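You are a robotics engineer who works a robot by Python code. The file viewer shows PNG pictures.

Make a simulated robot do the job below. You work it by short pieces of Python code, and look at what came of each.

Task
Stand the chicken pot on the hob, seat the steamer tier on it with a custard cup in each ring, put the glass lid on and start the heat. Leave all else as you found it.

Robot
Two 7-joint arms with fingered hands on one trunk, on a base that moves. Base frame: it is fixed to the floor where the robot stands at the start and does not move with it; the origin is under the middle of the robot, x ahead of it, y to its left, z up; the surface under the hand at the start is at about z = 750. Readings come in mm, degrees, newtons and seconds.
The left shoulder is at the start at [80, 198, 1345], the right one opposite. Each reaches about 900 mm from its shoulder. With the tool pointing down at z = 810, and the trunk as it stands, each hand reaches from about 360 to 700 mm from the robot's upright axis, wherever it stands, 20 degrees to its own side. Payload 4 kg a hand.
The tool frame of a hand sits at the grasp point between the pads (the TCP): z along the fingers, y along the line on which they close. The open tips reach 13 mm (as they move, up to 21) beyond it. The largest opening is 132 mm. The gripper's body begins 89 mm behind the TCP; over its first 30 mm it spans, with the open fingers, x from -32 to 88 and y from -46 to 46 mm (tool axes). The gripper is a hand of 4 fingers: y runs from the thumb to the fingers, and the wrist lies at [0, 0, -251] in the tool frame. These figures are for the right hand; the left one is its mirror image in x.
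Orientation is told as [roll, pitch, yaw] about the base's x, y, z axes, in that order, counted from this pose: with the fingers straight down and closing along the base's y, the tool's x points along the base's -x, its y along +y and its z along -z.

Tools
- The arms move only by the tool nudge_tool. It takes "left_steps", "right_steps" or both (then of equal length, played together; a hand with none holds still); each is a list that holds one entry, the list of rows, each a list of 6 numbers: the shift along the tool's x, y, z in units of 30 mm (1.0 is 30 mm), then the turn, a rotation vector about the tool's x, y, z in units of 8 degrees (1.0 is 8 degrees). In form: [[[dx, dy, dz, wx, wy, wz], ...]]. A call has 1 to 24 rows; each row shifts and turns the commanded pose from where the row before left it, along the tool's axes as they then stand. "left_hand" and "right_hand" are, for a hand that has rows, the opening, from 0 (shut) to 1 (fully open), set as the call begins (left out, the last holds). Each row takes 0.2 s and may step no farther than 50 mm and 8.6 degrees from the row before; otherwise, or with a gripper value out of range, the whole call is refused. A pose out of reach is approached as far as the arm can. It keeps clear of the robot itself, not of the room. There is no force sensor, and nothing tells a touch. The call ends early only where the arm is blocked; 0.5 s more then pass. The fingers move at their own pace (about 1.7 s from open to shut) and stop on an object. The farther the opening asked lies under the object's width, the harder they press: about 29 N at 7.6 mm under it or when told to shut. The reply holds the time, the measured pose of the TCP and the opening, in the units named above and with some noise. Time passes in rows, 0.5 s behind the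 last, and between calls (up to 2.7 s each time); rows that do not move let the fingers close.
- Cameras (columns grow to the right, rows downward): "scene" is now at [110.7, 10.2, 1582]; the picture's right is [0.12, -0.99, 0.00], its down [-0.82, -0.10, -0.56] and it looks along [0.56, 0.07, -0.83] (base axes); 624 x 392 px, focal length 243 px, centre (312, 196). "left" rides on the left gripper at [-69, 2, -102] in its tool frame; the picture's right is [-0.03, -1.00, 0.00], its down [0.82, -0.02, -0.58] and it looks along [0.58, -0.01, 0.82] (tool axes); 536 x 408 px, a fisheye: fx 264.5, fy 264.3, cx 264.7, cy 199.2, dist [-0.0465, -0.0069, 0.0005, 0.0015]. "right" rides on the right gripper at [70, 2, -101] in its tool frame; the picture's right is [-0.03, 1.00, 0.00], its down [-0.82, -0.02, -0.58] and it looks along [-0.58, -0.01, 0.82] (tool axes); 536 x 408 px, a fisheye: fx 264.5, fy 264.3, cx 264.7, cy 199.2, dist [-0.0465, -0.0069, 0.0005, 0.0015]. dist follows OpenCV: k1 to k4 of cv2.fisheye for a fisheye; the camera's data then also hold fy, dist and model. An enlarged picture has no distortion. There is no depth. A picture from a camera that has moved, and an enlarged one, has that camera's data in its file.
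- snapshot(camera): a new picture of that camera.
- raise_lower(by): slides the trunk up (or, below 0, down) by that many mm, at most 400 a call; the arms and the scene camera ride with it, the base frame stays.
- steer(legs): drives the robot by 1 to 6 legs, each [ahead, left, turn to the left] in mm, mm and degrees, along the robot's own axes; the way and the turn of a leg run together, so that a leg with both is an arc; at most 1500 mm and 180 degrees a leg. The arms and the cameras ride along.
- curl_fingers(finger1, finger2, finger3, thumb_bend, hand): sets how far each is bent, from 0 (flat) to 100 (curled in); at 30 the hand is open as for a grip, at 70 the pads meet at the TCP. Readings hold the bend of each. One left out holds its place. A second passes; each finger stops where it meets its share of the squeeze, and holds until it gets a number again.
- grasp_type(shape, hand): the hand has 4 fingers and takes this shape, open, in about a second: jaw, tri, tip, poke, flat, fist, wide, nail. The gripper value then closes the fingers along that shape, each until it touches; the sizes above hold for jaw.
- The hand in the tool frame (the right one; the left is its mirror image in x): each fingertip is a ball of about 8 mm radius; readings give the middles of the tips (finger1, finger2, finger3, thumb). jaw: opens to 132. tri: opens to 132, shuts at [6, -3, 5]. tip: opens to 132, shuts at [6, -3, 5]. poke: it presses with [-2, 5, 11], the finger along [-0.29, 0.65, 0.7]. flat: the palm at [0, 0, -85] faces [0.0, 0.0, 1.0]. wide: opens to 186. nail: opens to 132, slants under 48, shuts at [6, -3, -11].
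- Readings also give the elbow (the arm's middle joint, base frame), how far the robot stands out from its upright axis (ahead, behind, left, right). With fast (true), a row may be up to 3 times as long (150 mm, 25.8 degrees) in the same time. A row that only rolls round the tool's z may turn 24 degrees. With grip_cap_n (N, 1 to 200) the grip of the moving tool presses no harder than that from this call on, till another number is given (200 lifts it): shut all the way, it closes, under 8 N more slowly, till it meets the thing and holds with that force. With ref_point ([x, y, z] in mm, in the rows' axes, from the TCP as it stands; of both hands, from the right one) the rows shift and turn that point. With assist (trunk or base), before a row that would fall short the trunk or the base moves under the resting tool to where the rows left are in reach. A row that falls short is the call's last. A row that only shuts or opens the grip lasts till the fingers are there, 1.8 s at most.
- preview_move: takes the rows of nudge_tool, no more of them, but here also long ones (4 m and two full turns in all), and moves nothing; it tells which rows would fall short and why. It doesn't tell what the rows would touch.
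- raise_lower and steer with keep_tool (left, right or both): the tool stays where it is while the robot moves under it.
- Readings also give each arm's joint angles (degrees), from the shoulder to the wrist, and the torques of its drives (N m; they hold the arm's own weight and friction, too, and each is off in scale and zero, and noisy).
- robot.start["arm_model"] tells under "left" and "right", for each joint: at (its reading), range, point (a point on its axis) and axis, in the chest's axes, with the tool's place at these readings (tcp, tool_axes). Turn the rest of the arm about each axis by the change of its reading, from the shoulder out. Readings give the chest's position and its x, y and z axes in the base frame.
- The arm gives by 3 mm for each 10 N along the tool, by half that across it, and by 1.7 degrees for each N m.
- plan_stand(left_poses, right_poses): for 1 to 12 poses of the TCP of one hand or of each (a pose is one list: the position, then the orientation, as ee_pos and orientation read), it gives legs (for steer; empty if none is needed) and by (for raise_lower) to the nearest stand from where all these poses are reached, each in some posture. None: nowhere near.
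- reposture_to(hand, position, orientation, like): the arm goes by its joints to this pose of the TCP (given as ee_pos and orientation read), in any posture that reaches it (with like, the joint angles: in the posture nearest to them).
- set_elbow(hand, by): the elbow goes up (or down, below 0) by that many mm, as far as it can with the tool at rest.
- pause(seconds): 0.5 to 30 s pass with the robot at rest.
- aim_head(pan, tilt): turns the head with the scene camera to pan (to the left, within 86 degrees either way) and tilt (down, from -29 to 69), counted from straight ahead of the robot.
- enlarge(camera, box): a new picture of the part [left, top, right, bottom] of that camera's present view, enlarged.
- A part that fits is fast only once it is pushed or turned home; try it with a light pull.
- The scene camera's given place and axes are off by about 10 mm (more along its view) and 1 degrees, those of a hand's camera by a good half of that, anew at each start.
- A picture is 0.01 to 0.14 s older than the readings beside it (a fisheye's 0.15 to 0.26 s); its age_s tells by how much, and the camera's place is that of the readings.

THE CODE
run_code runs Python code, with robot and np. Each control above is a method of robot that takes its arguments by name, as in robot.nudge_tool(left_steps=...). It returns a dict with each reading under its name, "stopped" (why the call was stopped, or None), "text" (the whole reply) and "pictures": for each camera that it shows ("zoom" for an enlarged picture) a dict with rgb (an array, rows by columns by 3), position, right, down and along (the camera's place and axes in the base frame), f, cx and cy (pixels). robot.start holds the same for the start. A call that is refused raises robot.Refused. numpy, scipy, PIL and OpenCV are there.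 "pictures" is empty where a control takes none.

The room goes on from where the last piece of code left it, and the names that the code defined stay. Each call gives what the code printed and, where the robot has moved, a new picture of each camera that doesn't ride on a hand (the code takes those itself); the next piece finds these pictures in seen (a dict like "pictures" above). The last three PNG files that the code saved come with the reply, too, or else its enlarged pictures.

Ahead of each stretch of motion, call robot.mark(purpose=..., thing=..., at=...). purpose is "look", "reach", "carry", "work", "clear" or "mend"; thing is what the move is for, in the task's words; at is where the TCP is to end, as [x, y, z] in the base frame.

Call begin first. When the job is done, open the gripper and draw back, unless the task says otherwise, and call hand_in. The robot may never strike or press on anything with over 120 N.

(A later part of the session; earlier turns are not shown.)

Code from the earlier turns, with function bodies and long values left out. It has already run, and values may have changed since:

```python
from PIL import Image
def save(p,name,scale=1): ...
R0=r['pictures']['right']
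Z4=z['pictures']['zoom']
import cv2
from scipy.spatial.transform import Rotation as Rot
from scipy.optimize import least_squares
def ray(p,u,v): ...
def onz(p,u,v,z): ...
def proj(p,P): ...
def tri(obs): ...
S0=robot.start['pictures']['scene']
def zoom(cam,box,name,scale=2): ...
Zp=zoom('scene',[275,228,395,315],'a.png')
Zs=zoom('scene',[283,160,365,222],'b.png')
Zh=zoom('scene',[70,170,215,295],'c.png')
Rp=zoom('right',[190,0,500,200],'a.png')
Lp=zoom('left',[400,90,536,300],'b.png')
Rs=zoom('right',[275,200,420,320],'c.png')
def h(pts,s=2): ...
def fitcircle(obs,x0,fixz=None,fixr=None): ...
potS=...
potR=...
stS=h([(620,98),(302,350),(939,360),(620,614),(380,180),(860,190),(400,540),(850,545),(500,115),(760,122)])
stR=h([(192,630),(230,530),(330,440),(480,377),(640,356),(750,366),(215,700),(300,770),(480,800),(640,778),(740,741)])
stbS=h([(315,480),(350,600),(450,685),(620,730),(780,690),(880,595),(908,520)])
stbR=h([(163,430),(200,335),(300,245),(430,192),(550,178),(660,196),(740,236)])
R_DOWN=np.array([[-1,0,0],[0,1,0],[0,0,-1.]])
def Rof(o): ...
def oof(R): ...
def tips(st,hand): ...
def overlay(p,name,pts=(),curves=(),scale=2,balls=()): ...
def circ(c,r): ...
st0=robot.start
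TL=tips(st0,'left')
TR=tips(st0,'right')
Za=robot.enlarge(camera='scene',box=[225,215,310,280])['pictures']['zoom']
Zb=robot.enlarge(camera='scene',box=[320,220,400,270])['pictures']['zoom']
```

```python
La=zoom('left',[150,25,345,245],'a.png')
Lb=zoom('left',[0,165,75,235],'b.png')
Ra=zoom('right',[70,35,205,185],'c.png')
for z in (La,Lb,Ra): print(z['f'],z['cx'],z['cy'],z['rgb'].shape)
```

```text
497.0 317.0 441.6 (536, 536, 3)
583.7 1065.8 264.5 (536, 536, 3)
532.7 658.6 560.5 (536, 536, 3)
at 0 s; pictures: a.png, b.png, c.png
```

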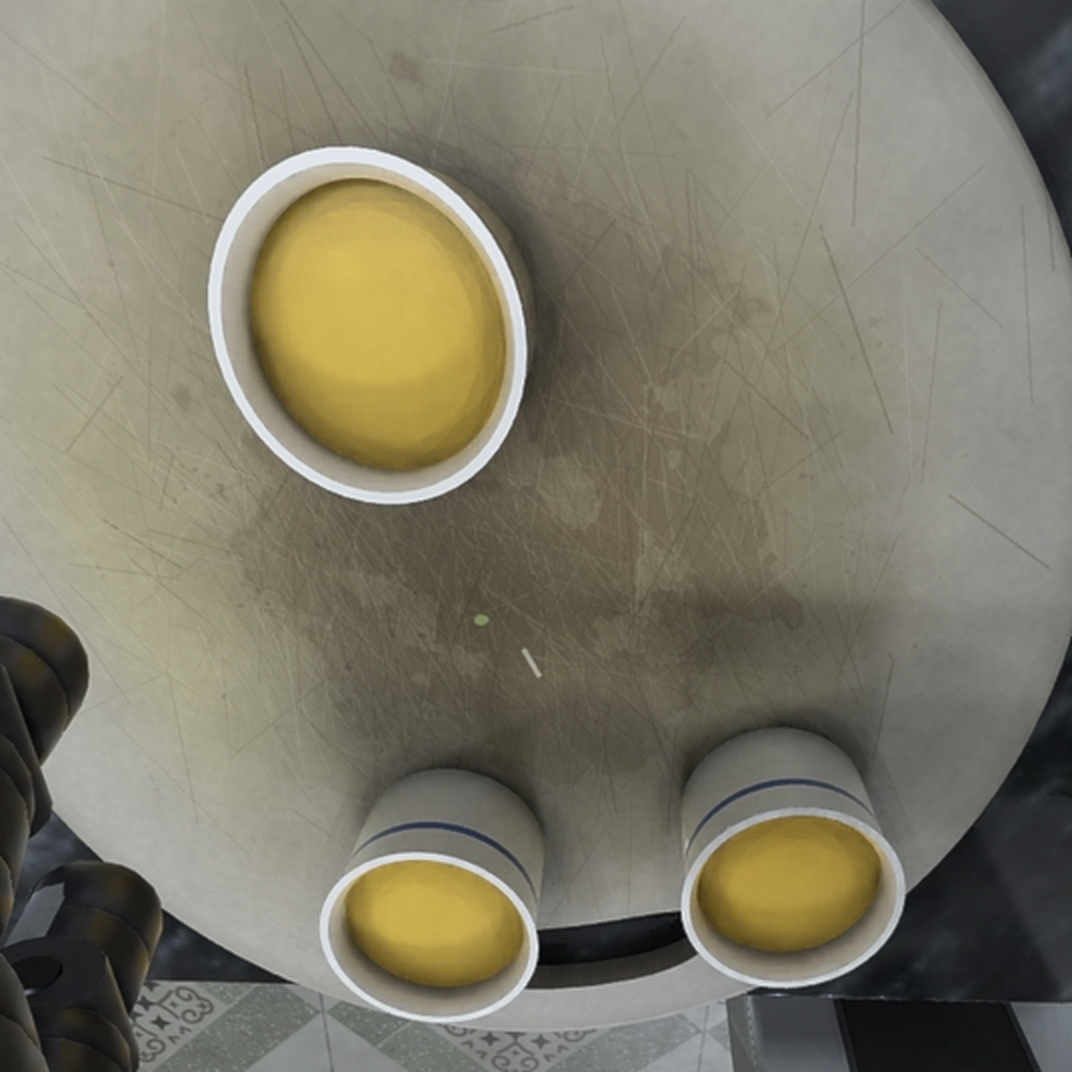

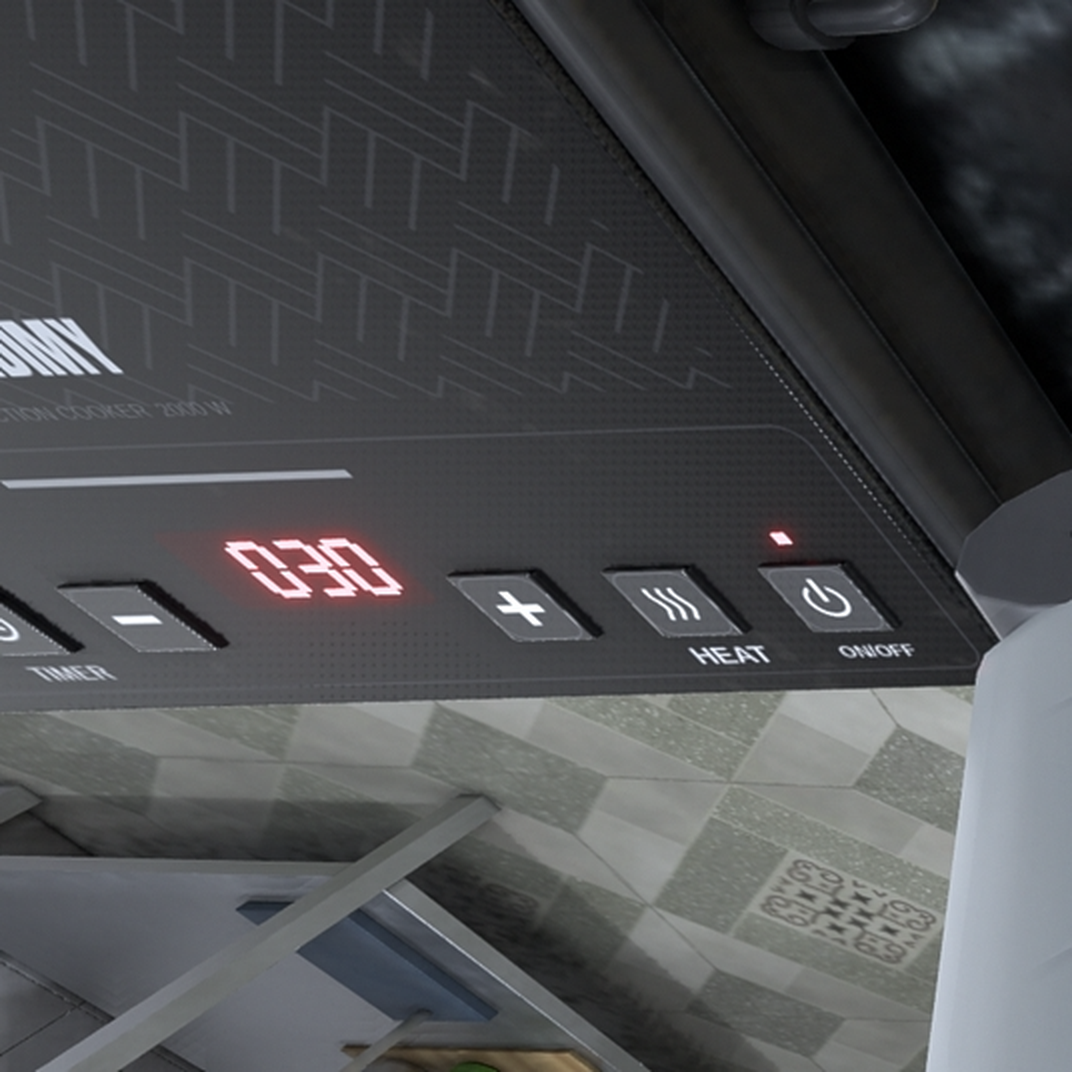

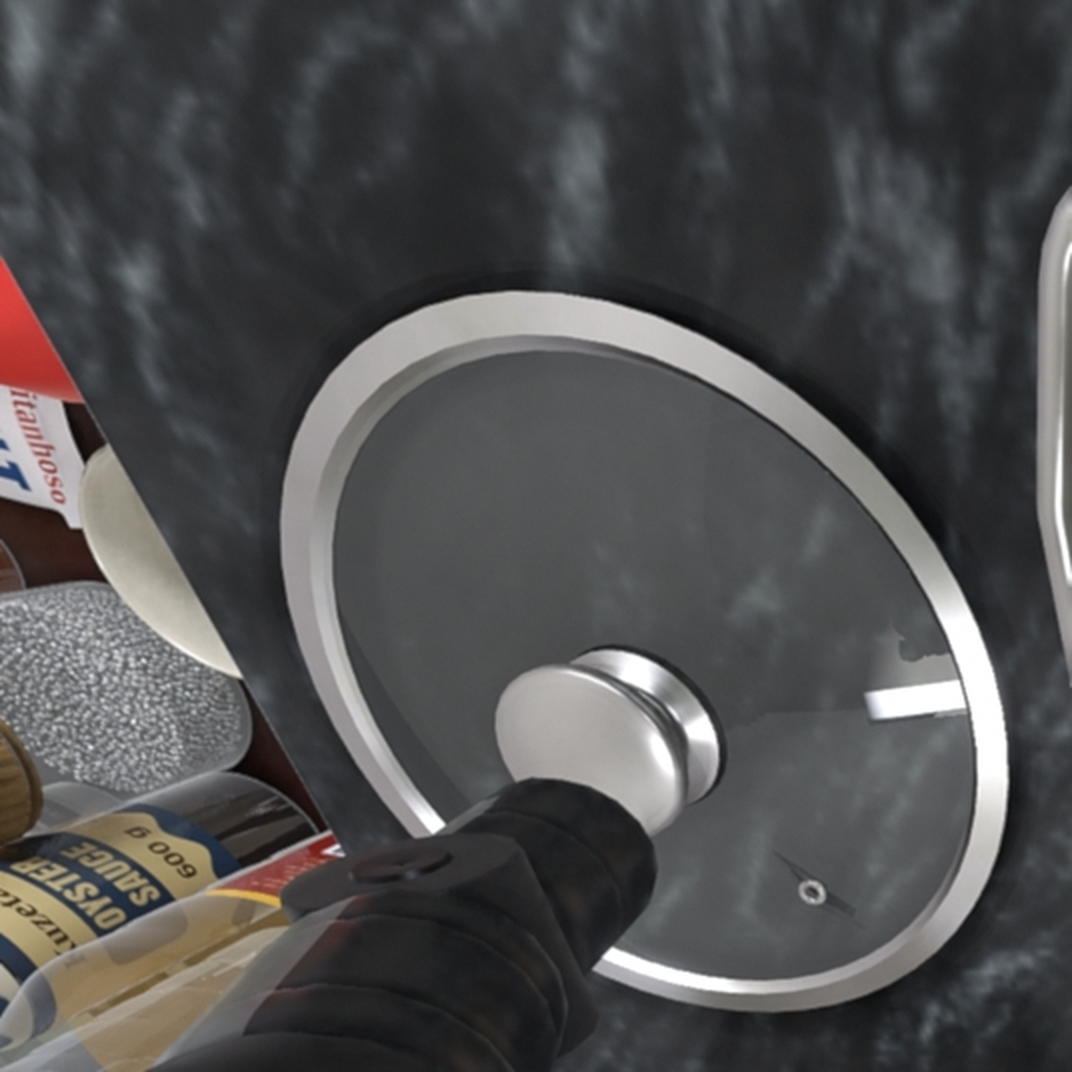

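```python
Rf=zoom('right',[90,110,440,230],'a.png')
Lf=zoom('left',[95,120,440,235],'b.png')
Zc=zoom('scene',[225,225,300,315],'c.png')
for z in (Rf,Lf,Zc): print(z['f'],z['cx'],z['cy'],z['rgb'].shape)
```

```text
313.3 267.1 313.9 (536, 536, 3)
324.5 261.4 303.0 (536, 536, 3)
1056.6 527.6 -126.3 (392, 624, 3)
at 0 s; pictures: a.png, b.png, c.png
```

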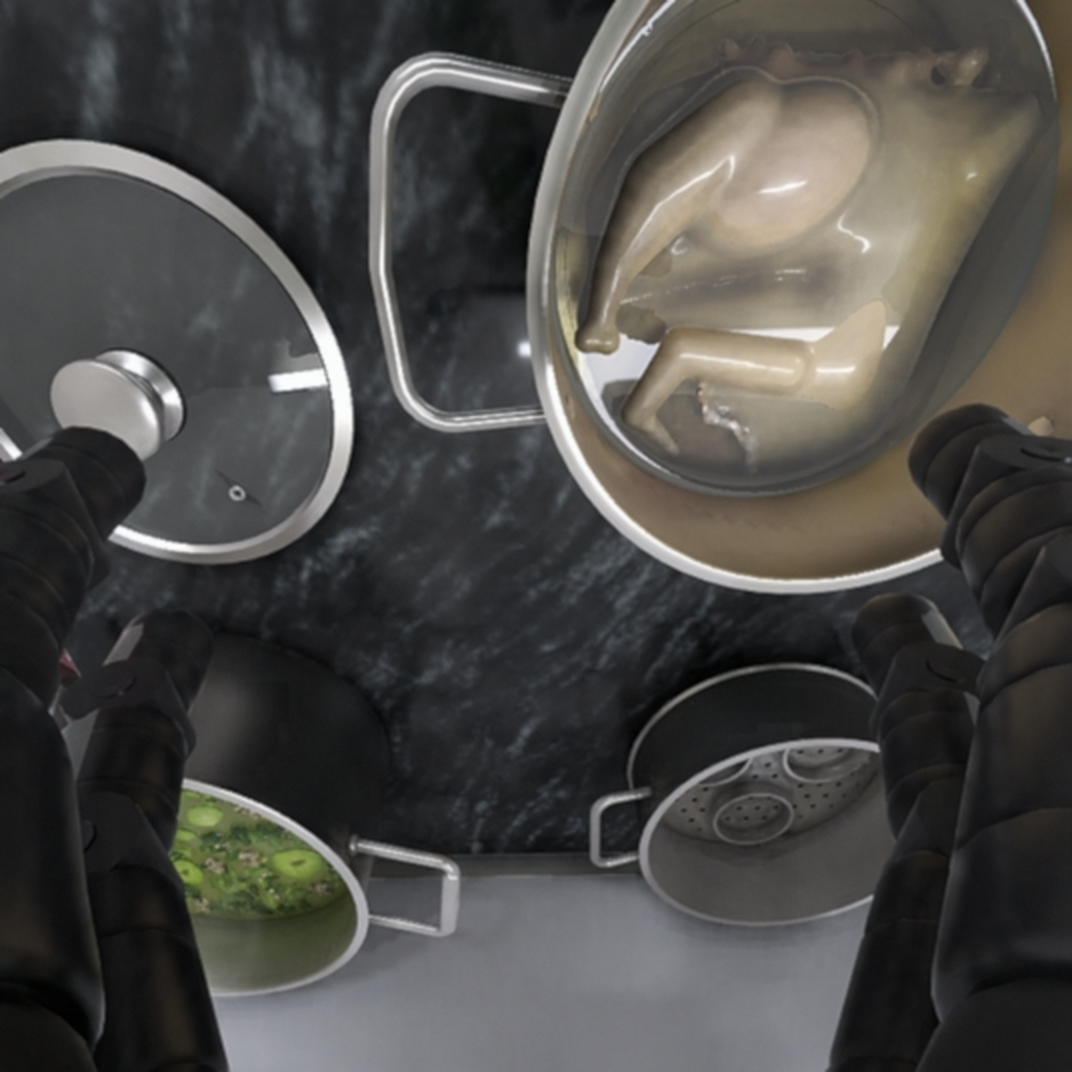

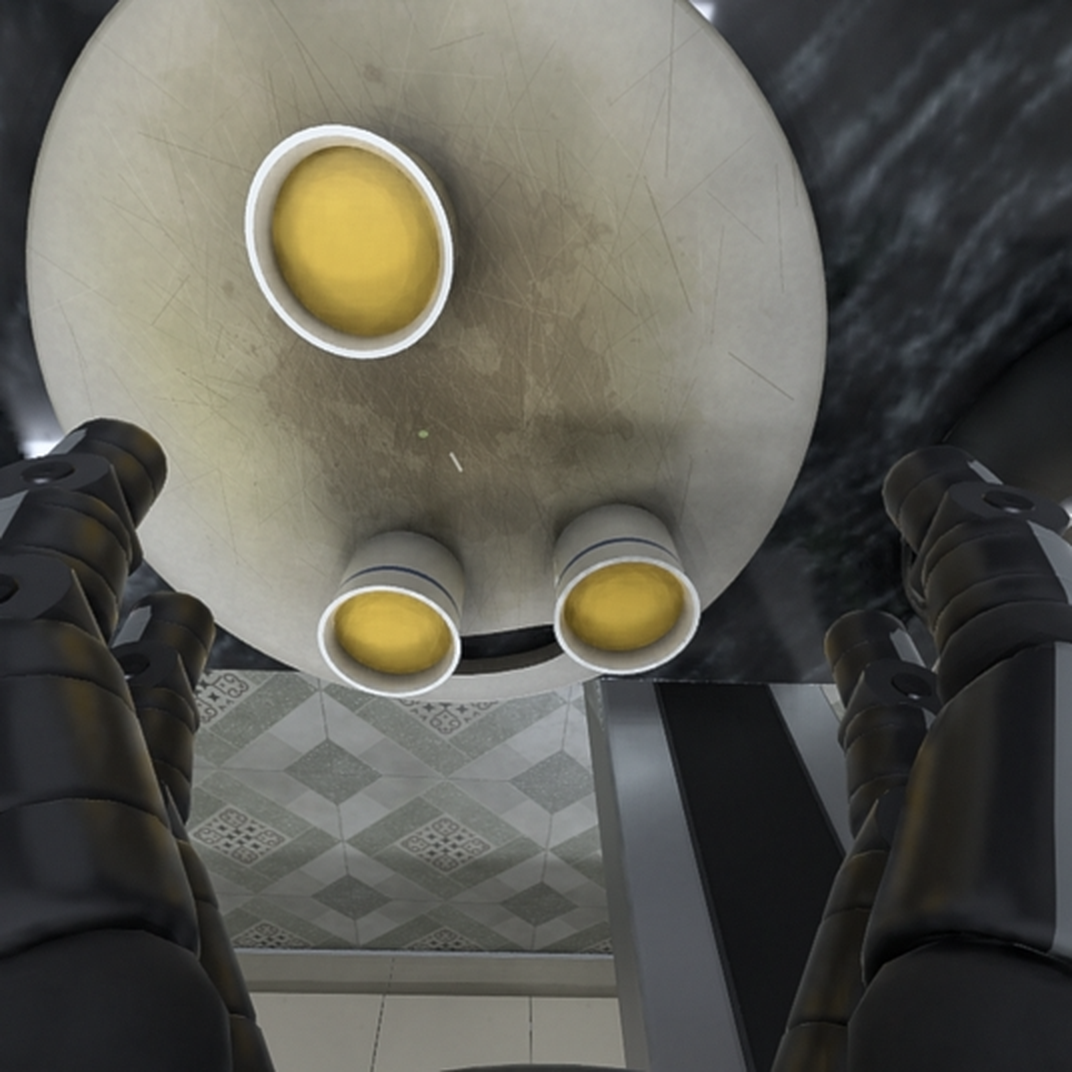

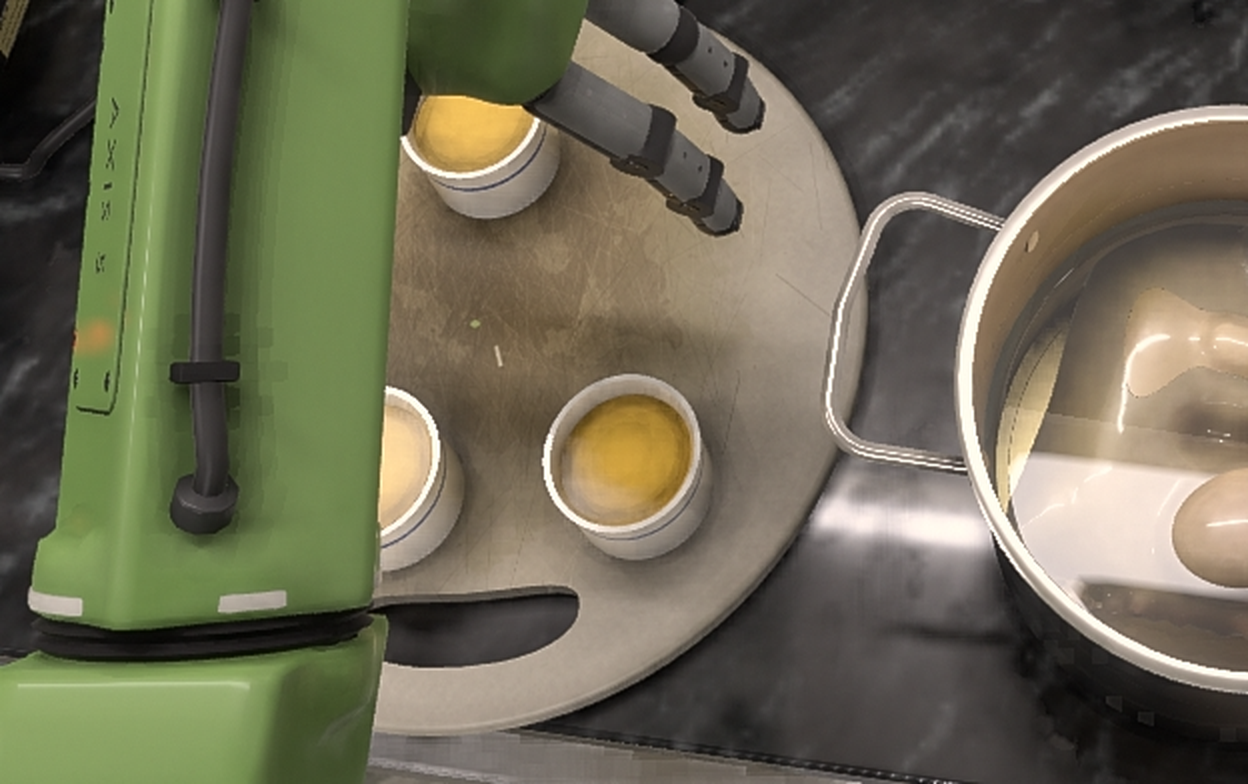

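```python
CAL={c:np.zeros(6) for c in ('scene','left','right')}
def cor(p,cam,cal=None):
    x=CAL[cam] if cal is None else cal
    M=np.stack([p['right'],p['down'],p['along']],1).astype(float)
    U,_,Vt=np.linalg.svd(M); M=U@Vt
    q=dict(p); q['position']=np.array(p['position'])+M@x[:3]
    M2=M@Rot.from_rotvec(np.radians(x[3:])).as_matrix()
    q['right'],q['down'],q['along']=M2.T
    return q
def camdir(p,pts):
    pts=np.array(pts,float).reshape(-1,2)
    if p.get('model')=='fisheye':
        K=np.array([[p['f'],0,p['cx']],[0,p['fy'],p['cy']],[0,0,1.]])
        xy=cv2.fisheye.undistortPoints(pts[None],K,np.array(p['dist'],float))[0]
    else: xy=(pts-[p['cx'],p['cy']])/p['f']
    d=np.c_[xy,np.ones(len(xy))]; return d/np.linalg.norm(d,axis=1)[:,None]
class BA:
    def __init__(s): s.P={};s.C={};s.op=[];s.oc=[];s.fix={};s.extra=[]
    def pt(s,name,p,cam,uv,sig=0.7,scale=2):
        s.op.append((name,p,cam,camdir(p,np.array(uv)/scale)[0],sig))
    def ci(s,name,p,cam,uvs,sig=0.7,scale=2):
        s.oc.append((name,p,cam,camdir(p,np.array(uvs)/scale),sig))
    def solve(s,verbose=True,fixcal=False):
        for n in {o[0] for o in s.op}:
            if n not in s.P and n not in s.fix:
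                A=np.zeros((3,3));b=np.zeros(3)
                for nn,p,cam,d,sig in s.op:
                    if nn==n:
                        q=cor(p,cam); D=np.stack([q['right'],q['down'],q['along']],1)@d
                        M=np.eye(3)-np.outer(D,D);A+=M;b+=M@q['position']
                A[2,2]+=1e-4;b[2]+=1e-4*800
                s.P[n]=np.linalg.solve(A,b)
        pn=list(s.P);cn=list(s.C);cams=['scene','left','right']
        x0=np.r_[np.concatenate([CAL[c] for c in cams]),np.concatenate([s.P[n] for n in pn]) if pn else [],np.concatenate([s.C[n] for n in cn]) if cn else []]
        C0={c:CAL[c].copy() for c in cams}
        def un(x):
            cal={c:x[6*i:6*i+6] for i,c in enumerate(cams)}
            P={n:x[18+3*i:21+3*i] for i,n in enumerate(pn)};P.update(s.fix)
            k=18+3*len(pn); C={n:x[k+4*i:k+4*i+4] for i,n in enumerate(cn)}
            return cal,P,C
        def res(x,lab=False):
            cal,P,C=un(x);out=[];L=[];cache={}
            def cm(p,cam):
                if id(p) not in cache:
                    q=cor(p,cam,cal[cam]);cache[id(p)]=(q['position'],np.stack([q['right'],q['down'],q['along']],1))
                return cache[id(p)]
            for n,p,cam,d,sig in s.op:
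                o,M=cm(p,cam);D=M@d;e=np.cross(P[n]-o,D);out.append(e/sig);L.append((n,cam,np.linalg.norm(e)))
            for n,p,cam,d,sig in s.oc:
                o,M=cm(p,cam);D=d@M.T;c=C[n]
                Q=o+D*((c[2]-o[2])/D[:,2])[:,None];rad=Q[:,:2]-c[:2];rr=np.linalg.norm(rad,axis=1)
                nn=np.c_[rad/rr[:,None],np.zeros(len(rr))];t=np.cross([0,0,1.],nn);m=np.cross(t,D);m/=np.linalg.norm(m,axis=1)[:,None]
                e=(rr-c[3])*np.abs((m*nn).sum(1));out.append(e/sig);L.append((n,cam,np.sqrt(np.mean(e**2))))
            for f in s.extra: out.append(np.atleast_1d(f(P,C)))
            for c in cams:
                if fixcal: out.append((cal[c]-C0[c])/1e-3)
                else: out.append(cal[c]/(np.array([8,8,12,.8,.8,.8]) if c=='scene' else np.array([5,5,7,.5,.5,.5])))
            return L if lab else np.concatenate(out)
        r=least_squares(res,x0,loss='soft_l1',f_scale=2.)
        cal,P,C=un(r.x)
        if not fixcal:
            for c in cams: CAL[c]=cal[c].copy()
        s.P={n:P[n].copy() for n in pn};s.C={n:C[n].copy() for n in cn}
        cov=np.linalg.pinv(r.jac.T@r.jac);sd=np.sqrt(np.diag(cov));_,Ps,Cs=un(sd)
        if verbose:
            for c in cams: print(c,np.round(CAL[c],2).tolist())
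            for n in pn: print(n,s.P[n],'+-',Ps[n])
            for n in cn: print(n,s.C[n],'+-',Cs[n])
            print('resid>1:',[(a,b,round(float(c),1)) for a,b,c in res(r.x,True) if c>1])
B=BA()
for i in range(4): B.fix[f'TL{i}']=TL[i];B.fix[f'TR{i}']=TR[i]
B.pt('TL3',Za,'scene',(728,274),1.5);B.pt('TL2',Za,'scene',(697,416),1.5)
B.pt('TR1',Zb,'scene',(408,316),1.5);B.pt('TR0',Zb,'scene',(397,528),1.5)
for n,uv in [('TR0',(968,460)),('TR1',(898,638)),('TR3',(88,482)),('TR2',(168,655))]: B.pt(n,Rf,'right',uv,1.5)
for n,uv in [('TL0',(112,468)),('TL1',(172,632)),('TL3',(936,494)),('TL2',(867,650))]: B.pt(n,Lf,'left',uv,1.5)
B.pt('TL2',Rp,'right',(822,758),2.5);B.pt('TL3',Rp,'right',(753,839),2.5)
B.pt('speck',Za,'scene',(357,569),.4);B.pt('speck',La,'left',(481.5,620),.4);B.pt('speck',Rp,'right',(754,683),1)
B.pt('sliver',Za,'scene',(390,613),.4);B.pt('sliver',La,'left',(531.5,663),.4);B.pt('sliver',Rp,'right',(749,664),1)
B.pt('scr',Za,'scene',(775,500),1);B.pt('scr',La,'left',(949,494),1)
for n,a,b in [('plus',(670,434),(521,608)),('minus',(359,415),(137,620)),('heat',(791,440),(671,603)),('led',(940,392),(781,539)),('barR',(701,311),(349,474)),('barL',(447,297),(4,485))]:
    B.pt(n,Z4,'scene',a,.5);B.pt(n,Lb,'left',b,.5)
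for n,a,b in [('h0',(608,498),(496,417)),('h1',(633,469),(467,444)),('h2',(589,465),(513,444)),('h3',(626,316),(444,544)),('h4',(668,319),(401,545)),('h5',(582,312),(487,542)),('h6',(754,326),(315,549)),('h7',(497,306),(602,516)),('h8',(429,329),(677,489))]:
    B.pt(n,Zs,'scene',a,.5);B.pt(n,Rs,'right',b,.5)
B.pt('rivLfar',Zp,'scene',(393,223),.7);B.pt('rivLfar',Rp,'right',(506,772),1.5)
B.pt('rivRfar',Zp,'scene',(872,313),.7);B.pt('rivRfar',Lp,'left',(1026,523),1.5)
B.pt('rivRnear',Zp,'scene',(854,550),1);B.pt('rivRnear',Lp,'left',(917,598),1.5);B.pt('rivRnear',Rf,'right',(594,108),1)
x2=lambda L:[((u+.5)*2-.5,(v+.5)*2-.5) for u,v in L]
B.C['pot']=np.array([330,-10,890,95.]);B.ci('pot',Zp,'scene',x2(potS));B.ci('pot',Rf,'right',[(527,280),(540,170),(575,70),(612,0),(545,420),(600,510),(680,572),(790,594),(900,578)])
B.ci('pot',Rp,'right',[(680,510),(660,620),(600,730)],1.5);B.ci('pot',Lp,'left',[(830,507),(900,467),(1000,437),(1060,429)],1.5)
B.C['st']=np.array([650,40,850,95.]);B.ci('st',Zs,'scene',x2(stS));B.ci('st',Rs,'right',x2(stR))
B.C['stfl']=np.array([650,40,770,95.]);B.ci('stfl',Zs,'scene',x2(stbS),1);B.ci('stfl',Rs,'right',x2(stbR),1)
B.C['cupA']=np.array([440,290,810,28.]);B.C['cupB']=np.array([310,200,810,28.]);B.C['cupC']=np.array([310,290,810,28.])
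B.ci('cupA',La,'left',[(340,147),(208,300),(390,504),(527,350),(250,186),(455,193),(255,433),(490,458)],.4)
B.ci('cupA',Zc,'scene',[(402,143),(430,172),(465,180),(510,164),(540,125)])
B.ci('cupB',La,'left',[(800,809),(682,908),(790,988),(905,890),(715,843),(880,838),(715,966),(875,956)],.4)
B.ci('cupB',Zc,'scene',[(630,374),(543,460),(615,534),(705,448),(570,400),(685,397),(562,513),(680,508)])
B.ci('cupC',La,'left',[(420,852),(320,925),(440,1022),(539,945),(350,872),(510,885),(352,990),(510,1000)],.4)
B.ci('cupC',Zc,'scene',[(388,386),(425,408),(442,455),(425,510),(385,545)])
B.ci('cupB',Rp,'right',[(830,507),(856,535),(820,605),(745,646)],1);B.ci('cupC',Rp,'right',[(918,590),(940,607),(990,592),(1060,454)],1)
B.C['lid']=np.array([360,-290,760,95.]);B.ci('lid',Ra,'right',[(530,290),(281,540),(1008,760),(770,1011),(330,375),(400,318),(700,336),(850,440),(960,590),(970,915),(880,988),(320,700),(400,820),(620,980)])
B.ci('lid',Zp,'scene',[(1106,400),(1118,490),(1160,565),(1215,622)])
for n,a,b in [('pRn',(1020,585),(404,80)),('pRf',(1025,322),(420,410))]:
    B.pt(n,Zp,'scene',a,1.5);B.pt(n,Rf,'right',b,1.5)
for n,a,b in [('pLn',(197,425),(742,575)),('pLf',(248,186),(612,782))]:
    B.pt(n,Zp,'scene',a,1.5);B.pt(n,Rp,'right',b,1.5)
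B.extra.append(lambda P,C:[(P[a][2]-P['pLn'][2])/1. for a in ('pRn','pRf','pLf')])
B.extra.append(lambda P,C:[(C[a][2]-C['cupA'][2])/.3 for a in ('cupB','cupC')]+[(C[a][3]-C['cupA'][3])/.2 for a in ('cupB','cupC')])
B.extra.append(lambda P,C:[(P[f'h{i}'][2]-P['h0'][2])/.3 for i in range(1,9)]+list((C['st'][:2]-C['stfl'][:2])/.5))
B.extra.append(lambda P,C:[(P[a][2]-P['heat'][2])/.3 for a in ('plus','minus')]+[(P[a][2]-P['speck'][2])/.3 for a in ('sliver','scr')])
for n,a,b in [('sRn',(1020,482),(92,513)),('sRf',(1018,316),(92,645))]:
    B.pt(n,Zs,'scene',a,1.5);B.pt(n,Rs,'right',b,1.5)
B.solve()
```

```text
scene [-12.81, -7.88, 24.03, -0.58, 0.16, 0.43]
left [-0.65, 2.54, -1.7, -0.26, -0.01, -0.13]
right [1.07, 2.77, 11.37, -0.92, 0.25, 0.18]
led [312.1 515.  813.5] +- [1.5 1.9 1.8]
h0 [636.8  44.7 779.6] +- [2.5 1.2 2.9]
minus [288.1 662.9 814.9] +- [2.  2.6 2. ]
h5 [703.4  57.8 779.4] +- [2.8 1.5 2.9]
pLf [391.5 114.7 865.9] +- [1.5 1.6 2.2]
plus [293.2 579.4 814.8] +- [1.7 2.1 1.9]
pRf [ 374.7 -142.9  865.8] +- [1.7 1.5 2.4]
h3 [703.5  44.1 779.4] +- [2.8 1.4 2.9]
sRn [623.3 -73.7 826.8] +- [4.6 1.5 5. ]
barR [325.7 588.8 813.5] +- [1.7 2.3 2. ]
h7 [693.4  87.3 779.6] +- [3.7 1.6 2.9]
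pLn [311.3 117.4 865.8] +- [1.3 1.7 2.2]
rivRfar [375.2 -94.7 860.2] +- [1.2 1.1 2.1]
scr [399.2 168.5 761.6] +- [1.1 1.  1.6]
h2 [647.9  51.6 779.8] +- [2.6 1.3 2.9]
h8 [681.1 107.3 779.6] +- [3.4 1.6 2.9]
rivLfar [387.2  65.  860. ] +- [1.3 0.9 2.9]
h4 [703.8  30.7 779.4] +- [2.8 1.4 2.9]
rivRnear [299.5 -89.  861.1] +- [1.  1.1 2.1]
h1 [647.5  38.1 779.8] +- [2.6 1.2 2.9]
speck [365.8 280.6 761.6] +- [0.9 1.  1.5]
barL [321.4 658.4 813.7] +- [1.9 2.7 2.2]
sRf [683.4 -71.9 825.2] +- [4.9 1.6 4.7]
heat [295.3 547.1 814.8] +- [1.6 2.  1.9]
h6 [704.3   3.7 779.5] +- [2.8 1.3 2.9]
sliver [354.7 268.3 761.7] +- [0.9 1.  1.5]
pRn [ 293.7 -137.3  865.9] +- [1.4 1.6 2.4]
pot [343.  -12.1 878.3  95.7] +- [0.7 0.6 1.2 0.4]
st [650.5  44.5 839.   92.8] +- [2.2 1.1 2.4 0.5]
stfl [650.4  44.4 774.8  92. ] +- [2.3 1.2 3.  0.7]
cupA [433.5 290.1 807.6  27.7] +- [0.9 1.  1.3 0.2]
cupB [312.8 201.  807.9  27.6] +- [0.8 0.8 1.2 0.2]
cupC [297.9 291.8 807.5  27.8] +- [1.  1.  1.3 0.2]
lid [ 403.  -311.8  721.2  106.5] +- [ 4.2  7.9 13.1  4. ]
resid>1: [('TL3', 'scene', 1.6), ('TL2', 'scene', 1.2), ('TR1', 'scene', 2.4), ('TR0', 'scene', 2.1), ('TR0', 'right', 1.2), ('TL0', 'left', 1.5), ('TL3', 'left', 1.5), ('TL2', 'right', 3.7), ('TL3', 'right', 3.0), ('h0', 'scene', 1.8), ('h0', 'right', 4.9), ('h1', 'scene', 1.4), ('h1', 'right', 5.1), ('h2', 'scene', 1.7), ('h2', 'right', 5.1), ('h3', 'right', 1.2), ('h4', 'right', 1.2), ('h5', 'scene', 1.2), ('h5', 'right', 1.6), ('h7', 'scene', 7.7), ('h7', 'right', 3.2), ('h8', 'scene', 8.5), ('h8', 'right', 2.9), ('pRn', 'scene', 1.2), ('pRn', 'right', 1.2), ('pRf', 'scene', 1.2), ('pRf', 'right', 1.2), ('pLn', 'scene', 1.2), ('pLn', 'right', 1.4), ('pot', 'left', 1.4), ('lid', 'scene', 1.4)]
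at 0 s; pictures: none, as the robot has not moved
```

```python
B.op=[o for o in B.op if o[0] not in ('h0','h1','h2','h7','h8')]
for n in ('h0','h1','h2','h7','h8'): B.P.pop(n)
for n,a,b in [('h0',(614,436),(467,444)),('h1',(570,432),(513,444)),('h2',(589,465),(496,417)),('h7',(497,306),(573,541)),('h8',(429,329),(646,515))]:
    B.pt(n,Zs,'scene',a,.5);B.pt(n,Rs,'right',b,.5)
B.extra.append(lambda P,C:(C['lid'][2]-762)/3)
B.solve()
Z=cor(Zs,'scene')
for zz in (785,790,795):
  for n,pts in dict(far=[(625,254),(531,330),(625,407),(718,335),(560,276),(692,280)],l=[(480,418),(382,495),(575,495),(415,440),(550,442)],r=[(735,438),(640,520),(835,515),(670,462),(805,460),(670,577)]).items():
    print(zz,n,fitcircle([(Z,[(u/2,v/2) for u,v in pts])],[650,40,zz,28],fixz=zz))
print('far ring',fitcircle([(Z,[(u/2,v/2) for u,v in [(625,254),(531,330),(625,407),(718,335),(560,276),(692,280)]]),(cor(Rs,'right'),[(u/2,v/2) for u,v in [(366,563),(480,486),(558,535),(440,608),(400,511),(525,583)]])],[690,40,790,28]))
H=cor(Zh,'scene')
print('hob centre',onz(H,679/2,291/2,813.5))
print('zone',fitcircle([(H,[(u/2,v/2) for u,v in [(750,158),(848,245),(620,440),(504,350),(560,235),(790,365),(650,176),(540,418)]])],[450,620,813,100],fixz=813.5))
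for n,uv in dict(fl=(243,655),fr=(790,688),bl=(575,86),br=(990,102)).items(): print(n,onz(H,uv[0]/2,uv[1]/2,813.5))
for n,uv in dict(tfl=(176,710),tf=(720,780),tl=(640,5)).items(): print(n,onz(H,uv[0]/2,uv[1]/2,750))
S=cor(S0,'scene')
for n,uv in dict(tbl=(155,160),tb=(290,172),tb2=(375,180),tf=(400,332),plug=(183,103)).items(): print(n,onz(S,*uv,750))
```

```text
scene [-9.23, -2.52, 22.87, -0.17, -0.14, 0.39]
left [-1.33, 2.92, -1.98, -0.17, 0.03, -0.16]
right [1.39, 4.82, 11.8, -0.08, -0.01, 0.47]
led [311.4 516.6 812.8] +- [1.5 1.9 1.8]
minus [287.  665.5 814. ] +- [2.  2.6 2. ]
h5 [720.2  61.7 759.6] +- [2.6 1.4 2.8]
pLf [391.5 114.4 866.2] +- [1.5 1.6 2.2]
plus [292.3 581.5 814. ] +- [1.7 2.2 1.9]
pRf [ 373.9 -142.6  866.4] +- [1.8 1.5 2.4]
h3 [720.3  47.5 759.7] +- [2.6 1.4 2.8]
sRn [633.5 -74.4 813.6] +- [4.7 1.5 5.1]
barR [324.9 591.1 812.7] +- [1.7 2.3 2. ]
pLn [311.2 117.4 866.3] +- [1.3 1.6 2.2]
rivRfar [375.3 -94.4 860.4] +- [1.2 1.1 2.1]
scr [399.5 169.1 761.6] +- [1.1 1.  1.5]
rivLfar [387.5  65.2 859.2] +- [1.3 0.9 2.9]
h4 [720.6  33.7 759.6] +- [2.6 1.4 2.8]
rivRnear [299.1 -88.7 861.6] +- [1.  1.1 2. ]
speck [365.9 281.3 761.6] +- [0.9 1.  1.5]
barL [320.5 661.3 812.8] +- [1.9 2.7 2.2]
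sRf [696.1 -72.7 810.8] +- [4.9 1.6 4.8]
heat [294.5 549.  814. ] +- [1.7 2.  1.9]
h6 [721.2   5.7 759.7] +- [2.7 1.3 2.8]
sliver [354.8 268.9 761.6] +- [0.9 1.  1.5]
pRn [ 293.  -137.   866.5] +- [1.5 1.6 2.4]
h0 [672.6  46.9 759.7] +- [2.3 1.3 2.7]
h7 [719.8  89.5 759.7] +- [2.6 1.5 2.7]
h2 [660.7  53.6 759.6] +- [2.3 1.3 2.7]
h8 [707.9 110.4 759.7] +- [2.5 1.5 2.7]
h1 [672.7  60.9 759.7] +- [2.3 1.3 2.7]
pot [342.8 -12.1 878.1  95.6] +- [0.7 0.6 1.2 0.4]
st [660.7  46.3 827.1  94.6] +- [2.  1.1 2.3 0.5]
stfl [660.7  46.4 760.2  93.8] +- [2.1 1.2 2.8 0.7]
cupA [433.6 290.8 807.6  27.7] +- [0.9 1.  1.3 0.2]
cupB [312.8 201.4 807.9  27.6] +- [0.8 0.8 1.2 0.2]
cupC [298.  292.3 807.5  27.8] +- [1.  1.  1.3 0.2]
lid [ 388.4 -288.7  760.5   94.3] +- [1.7 2.3 3.  1. ]
resid>1: [('TL3', 'scene', 1.7), ('TL2', 'scene', 1.4), ('TR1', 'scene', 1.7), ('TR0', 'scene', 1.3), ('TL0', 'left', 1.7), ('TL1', 'left', 1.2), ('TL3', 'left', 1.5), ('TL2', 'right', 4.0), ('TL3', 'right', 3.7), ('rivLfar', 'right', 1.0), ('pRn', 'scene', 1.5), ('pRn', 'right', 1.4), ('pRf', 'scene', 2.0), ('pRf', 'right', 1.9), ('pot', 'left', 1.3), ('cupC', 'scene', 1.1), ('lid', 'scene', 1.1)]
785 far (array([506.1,  41.6, 785. , 197.3]), 16.030460432452806)
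785 l (array([628.3,  84.5, 785. ,  29.3]), 0.27071011275509393)
785 r (array([213829.9, 102734.1,    785. , 236649.8]), 13.284254862170766)
790 far (array([503.9,  41.4, 790. , 195.8]), 15.927630648195077)
790 l (array([625.1,  84. , 790. ,  29.1]), 0.26897360223120664)
790 r (array([626.4,   5.8, 790. ,  29.3]), 0.38542293032541153)
795 far (array([502. ,  41.4, 795. , 194. ]), 15.824800849364314)
795 l (array([621.8,  83.6, 795. ,  28.9]), 0.26723709174982496)
795 r (array([623.1,   5.9, 795. ,  29.1]), 0.382934615806786)
far ring (array([704.8,  46.8, 773.6,  29.7]), 0.268285866527821)
hob centre [471.9 641.5 813.5]
zone (array([472.2, 641.3, 813.5,  90.9]), 0.23279956131702653)
fl [253.3 755.6 813.5]
fr [270.  480.9 813.5]
bl [601.6 776.3 813.5]
br [619.6 515.8 813.5]
tfl [233.6 834.2 750. ]
tf [234.5 534.7 750. ]
tl [713.8 832.  750. ]
tbl [778.9 818.9 750. ]
tb [780.1 201.2 750. ]
tb2 [ 778.4 -163.1  750. ]
tf [ 219.7 -222.4  750. ]
plug [1193.6  866.2  750. ]
at 0 s; pictures: none, as the robot has not moved
```

```python
Zf=zoom('scene',[40,250,420,392],'a.png')
Lg=zoom('left',[0,200,330,370],'b.png')
Zbb=cor(Zb,'scene')
def onplane(p,u,v,n,c):
    o,d=ray(p,u,v);n=np.array(n,float);return o+d*(c-n@o)/(n@d)
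for n,uv in dict(pip=(535,465),dip=(435,530),root=(745,385)).items():
    P=onplane(Zbb,uv[0]/2,uv[1]/2,[1,0,0],344);print(n,(P-st0['right_ee_pos'])@Rof(st0['right_orientation']))
print('cup bottoms')
LA=cor(La,'left')
print(fitcircle([(LA,[(u/2,v/2) for u,v in [(778,727),(715,745),(688,780),(840,748),(862,780)]]),(cor(Zc,'scene'),[(u/2,v/2) for u,v in [(640,559),(690,535),(711,485),(600,549)]])],[312,201,762,24],fixz=762))
for n,uv in dict(basin=(64,232),bottle=(42,268),nut=(84,255),basefront=(310,336),baseleft=(266,375)).items(): print(n,onz(S,*uv,0),onz(S,*uv,250))
ZP=cor(Zp,'scene')
for n,pts in dict(L=[(360,208),(280,182),(248,188),(225,222),(195,300),(187,380),(197,420),(225,438),(322,456)],R=[(915,312),(995,315),(1025,327),(1044,362),(1052,460),(1037,555),(1020,586),(985,594),(875,571)]).items():
    print(n,[onz(ZP,u/2,v/2,866.3)[:2].round(1).tolist() for u,v in pts])
print('bar dia',np.linalg.norm(onz(ZP,1041/2,460/2,866)-onz(ZP,1062/2,460/2,866)))
ZS=cor(Zs,'scene')
for n,pts in dict(L=[(318,266),(262,252),(232,265),(216,330),(205,400),(225,428),(315,442)],R=[(935,315),(990,309),(1022,325),(1026,400),(1025,468),(995,492),(905,491)]).items():
    print(n,[onz(ZS,u/2,v/2,812)[:2].round(1).tolist() for u,v in pts])
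```

```text
pip [ 28.4  60.4 -55. ]
dip [ 28.3  71.7 -24.7]
root [ 28.5  36.3 -92.1]
cup bottoms
(array([313.2, 202.1, 762. ,  25.6]), 0.5470735653189253)
basin [ 655.7 1870.7    0. ] [ 570.8 1575.2  250. ]
bottle [ 400.8 1836.8    0. ] [ 356.6 1546.7  250. ]
nut [ 514.9 1619.8    0. ] [ 452.5 1364.3  250. ]
basefront [227.6  54.1   0. ] [211.1  48.9 250. ]
baseleft [ 25.6 259.4   0. ] [ 41.4 221.3 250. ]
L [[388.9, 76.3], [394.8, 104.3], [391.4, 114.6], [378.8, 120.3], [351.5, 125.6], [325.5, 123.5], [313.4, 118.1], [308.9, 108.4], [307.1, 77.3]]
R [[375.1, -107.2], [377.2, -132.9], [374.4, -142.4], [363.6, -148.0], [332.8, -149.3], [303.5, -143.6], [293.9, -138.2], [290.3, -127.6], [293.0, -94.6]]
bar dia 6.549519658820349
L [[689.7, 141.7], [693.1, 159.8], [687.0, 168.2], [661.9, 168.9], [635.9, 167.9], [626.6, 160.3], [624.7, 132.9]]
R [[692.8, -47.7], [697.0, -64.3], [692.1, -74.1], [664.3, -75.8], [639.8, -76.0], [630.3, -67.5], [627.6, -41.3]]
at 0 s; pictures: a.png, b.png
```

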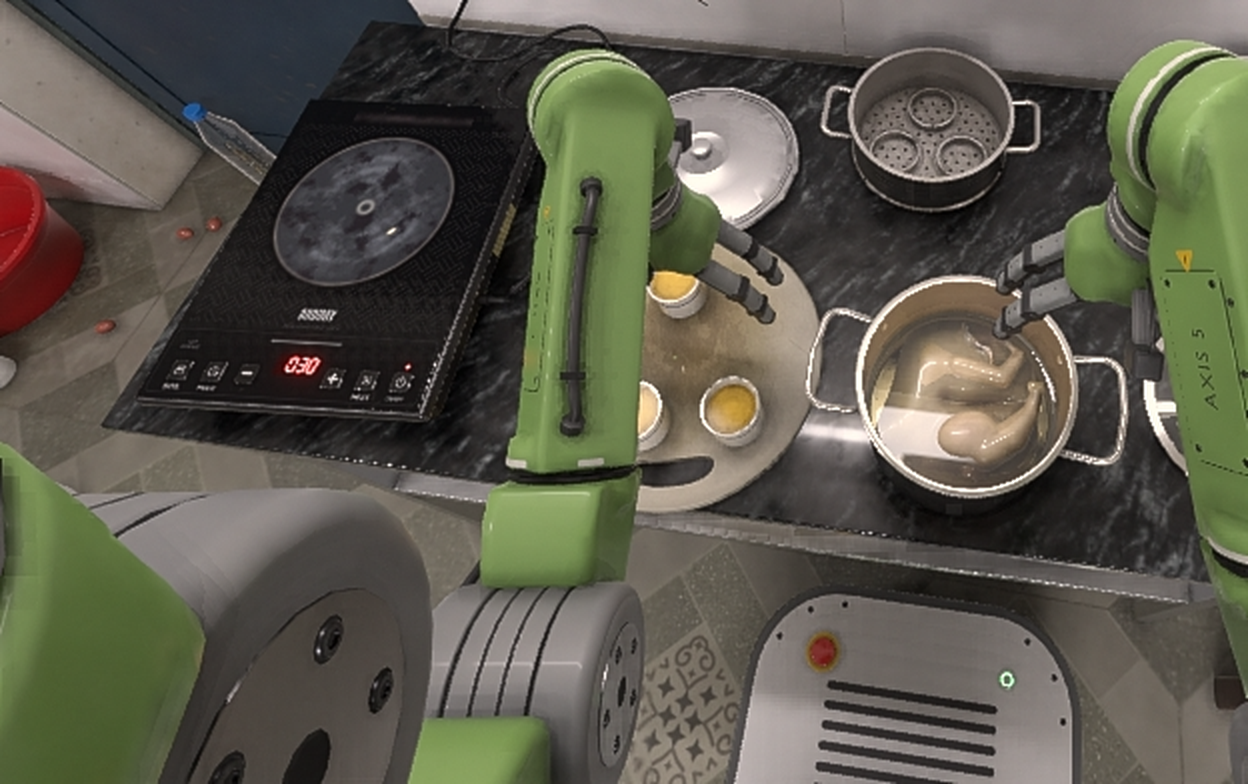

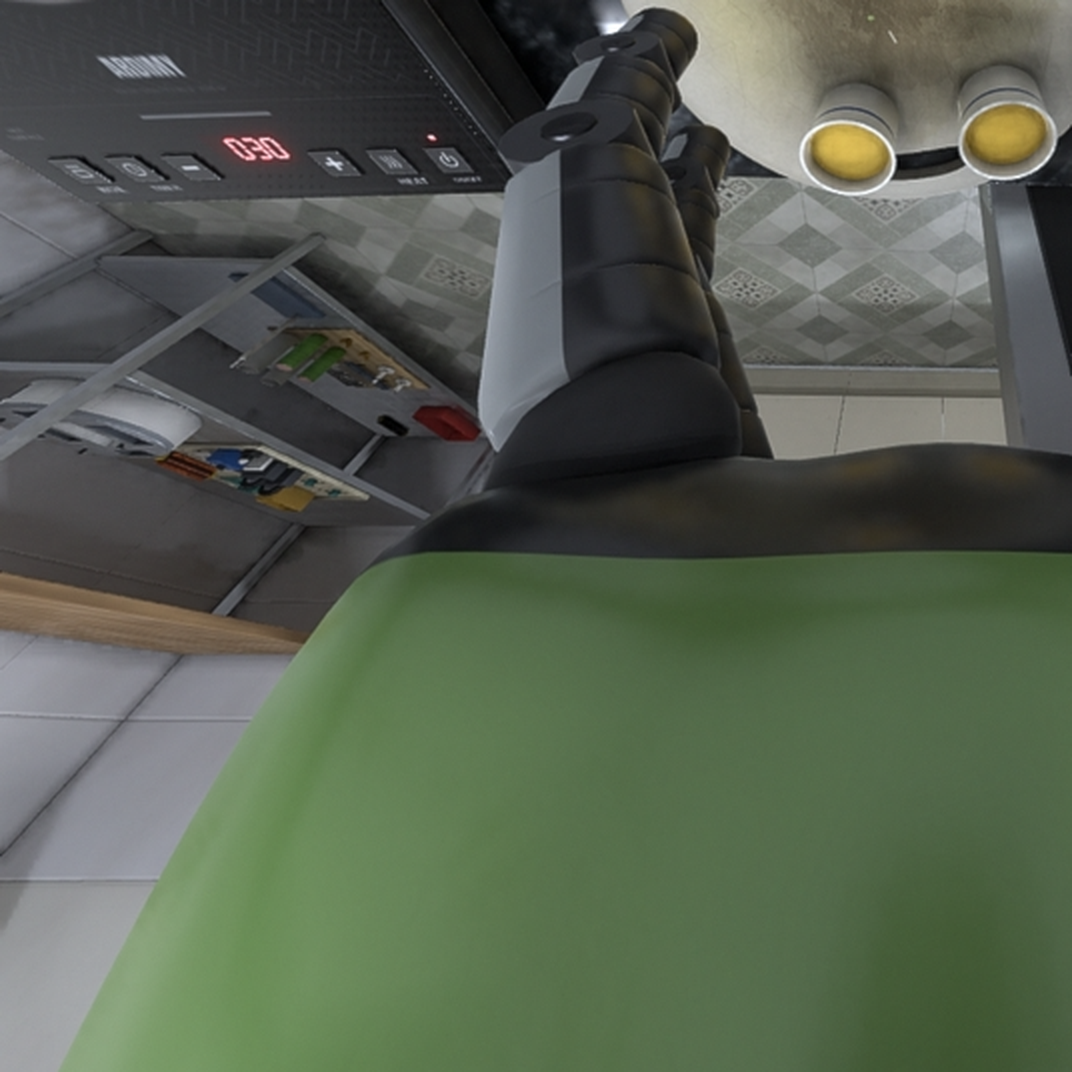

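```python
from scipy.interpolate import PchipInterpolator, CubicSpline
from scipy.spatial.transform import Slerp
print('shelf leg',onz(cor(Lg,'left'),160,119,0))
ST=dict(st0)
def upd(r):
    for k,v in r.items():
        if k not in('pictures','text'): ST[k]=v
    return r
def pose(hand): return np.array(ST[hand+'_ee_pos'],float),Rof(ST[hand+'_orientation'])
def path(start,wps,n,ease=True,w=None):
    """smooth path from start through wps [(p,R)], n rows"""
    Ps=np.array([start[0]]+[np.array(x[0],float) for x in wps]);Rs=[start[1]]+[x[1] for x in wps]
    if w is None:
        d=[max(np.linalg.norm(Ps[i+1]-Ps[i]),4*np.degrees(Rot.from_matrix(Rs[i].T@Rs[i+1]).magnitude()),1e-3) for i in range(len(wps))]
    else: d=w
    s=np.r_[0,np.cumsum(d)];s=s/s[-1]
    t=np.arange(1,n+1)/n
    if ease: t=0.35*t+0.65*(3*t**2-2*t**3) if ease==1 else (1-(1-t)**1.8 if ease==2 else t)
    t=np.clip(t,0,1)
    f=PchipInterpolator(s,Ps) if len(wps)>1 else (lambda t:Ps[0]+np.outer(t,Ps[1]-Ps[0]))
    sl=Slerp(s,Rot.from_matrix(np.array(Rs)))
    return list(zip(f(t),sl(t).as_matrix()))
def rows(start,poses):
    p,R=start;out=[]
    for q,Q in poses:
        out.append(np.r_[R.T@(q-p)/30,np.degrees(Rot.from_matrix(R.T@Q).as_rotvec())/8].tolist());p,R=q,Q
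    return out
def brief(r):
    print('t',r.get('t'),'stopped',r.get('stopped'))
    for hd in('left','right'):
        print(hd,r.get(hd+'_ee_pos'),r.get(hd+'_orientation'),'gap',r.get(hd+'_finger_gap'),'q',r.get(hd+'_joint angles'),'tq',r.get(hd+'_joint torques'))
    print('base',r.get('robot x, y, heading'),'chest',r.get('chest position'))
    extra=[l for l in r['text'].split('\n') if not any(l.startswith(k) for k in ('t:','left_','right_','trunk','robot x','stands','chest','head'))]
    if extra: print(extra)
def go(L=None,R=None,n=10,lh=None,rh=None,preview=False,ease=True,w=None,hold=0,pre=0,quiet=False,**kw):
    a={}
    for hd,W in(('left',L),('right',R)):
        if W is not None:
            s=pose(hd);a[hd+'_steps']=[[[0.]*6]*pre+rows(s,path(s,W,n,ease,w))+[[0.]*6]*hold]
    if preview:
        r=robot.preview_move(**a);print(r['text']);return r
    if lh is not None:a['left_hand']=lh
    if rh is not None:a['right_hand']=rh
    r=upd(robot.nudge_tool(**a,**kw))
    if not quiet: brief(r)
    return r
def yawv(y,v): return Rot.from_euler('z',y,degrees=True).apply(v)
potc=np.array([342.5,-12,866.3]);pyaw=-3.9
RL=Rof([-20,0,pyaw]);RR=Rof([20,0,pyaw])
barL=potc+yawv(pyaw,[0,136,0]);barR=potc+yawv(pyaw,[0,-136,0])
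gL=barL+RL[:,2]*5;gR=barR+RR[:,2]*5
aL=gL+[0,4,45];aR=gR+[0,-4,45]
print(gL,gR,aL,aR)
go(L=[(aL,RL),(gL,RL),(gL+[0,0,95],RL),(gL+[130,0,95],RL),(gL+[130,0,63],RL)],R=[(aR,RR),(gR,RR),(gR+[0,0,95],RR),(gR+[130,0,95],RR),(gR+[130,0,63],RR)],n=24,preview=True);
```

```text
shelf leg [-750.3 2311.4    0. ]
[351.6 122.  861.6] [ 333.4 -146.   861.6] [351.6 126.  906.6] [ 333.4 -150.   906.6]
right hand would fall short: row 7 (row 7: the arm would meet the robot's body; short by 8.0 mm and 2.0 degrees; another posture of the arm reaches the last pose; with assist the robot looks for a place from which the rows are in reach)
left fingertips at the last pose, as now bent (base frame): [[502.0, 188.0, 895.0], [467.0, 191.0, 895.0], [457.0, 52.0, 946.0], [493.0, 50.0, 946.0]]
right fingertips at the last pose, as now bent (base frame): [[450.0, -74.0, 947.0], [486.0, -76.0, 948.0], [477.0, -215.0, 897.0], [441.0, -212.0, 897.0]]
at 0 s; pictures: scene
```

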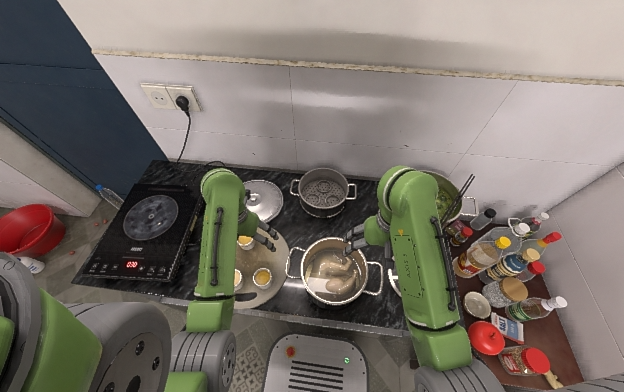

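```python
def pv(L,R,n=24):
    a={}
    for hd,W in(('left',L),('right',R)):
        if W is not None:
            s=pose(hd);a[hd+'_steps']=[rows(s,path(s,W,n,False))]
    t=robot.preview_move(**a)['text']
    return ' | '.join(l for l in t.split('\n') if 'fingertips' not in l)
for dx,dz in [(0,0),(0,-60),(30,0),(60,0),(90,0),(60,-60)]:
    o=np.array([dx,0,dz])
    print(dx,dz,pv([(aL+o,RL),(gL+o,RL),(gL+o+[0,0,95],RL),(gL+o+[100,0,95],RL)],[(aR+o,RR),(gR+o,RR),(gR+o+[0,0,95],RR),(gR+o+[100,0,95],RR)]))
r=robot.plan_stand(left_poses=[list(gL)+[-20,0,pyaw],list(gL+[0,0,95])+[-20,0,pyaw]],right_poses=[list(gR)+[20,0,pyaw],list(gR+[0,0,95])+[20,0,pyaw]]);print(r['text'])
r=robot.plan_stand(left_poses=[[660,167,808,-20,0,0]],right_poses=[[662,-75,808,20,0,0]]);print(r['text'])
for dx in (0,-30,-60):
    o=np.array([dx,0,0]);print('steamer',dx,pv([([660,167,900]+o,Rof([-20,0,0])),([660,167,808]+o,Rof([-20,0,0]))],[([662,-75,900]+o,Rof([20,0,0])),([662,-75,808]+o,Rof([20,0,0]))]))
```

```text
0 0 right hand would fall short: row 14, 16 (row 14: the arm would meet the robot's body; short by 9.0 mm and 0.0 degrees; another posture of the arm reaches the last pose; with assist the robot looks for a place from which the rows are in reach)
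0 -60 every row is in reach
30 0 every row is in reach
60 0 every row is in reach
90 0 every row is in reach
60 -60 every row is in reach
legs: [[-75.0, 0.0, 0.0]]
by: 0.0
legs: [[75.0, 0.0, 0.0]]
by: -200.0
steamer 0 left hand would fall short: row 24 (row 24: the arm is stretched; short by 11.0 mm and 0.0 degrees; the last pose is in reach with the trunk moved by -150.0 mm; with assist the robot looks for a place from which the rows are in reach) | right hand would fall short: row 21, 22, 23, 24 (row 21: joint 5 at its end (1 is at the shoulder); short by 17.0 mm and 0.0 degrees; the last pose is in reach with the trunk moved by -150.0 mm; with assist the robot looks for a place from which the rows are in reach)
steamer -30 right hand would fall short: row 22, 23, 24 (row 22: joint 5 at its end (1 is at the shoulder); short by 6.0 mm and 0.0 degrees; another posture of the arm reaches the last pose; with assist the robot looks for a place from which the rows are in reach)
steamer -60 right hand would fall short: row 24 (row 24: joint 5 at its end (1 is at the shoulder); short by 14.0 mm and 0.0 degrees; another posture of the arm reaches the last pose; with assist the robot looks for a place from which the rows are in reach)
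at 0 s; pictures: scene
```

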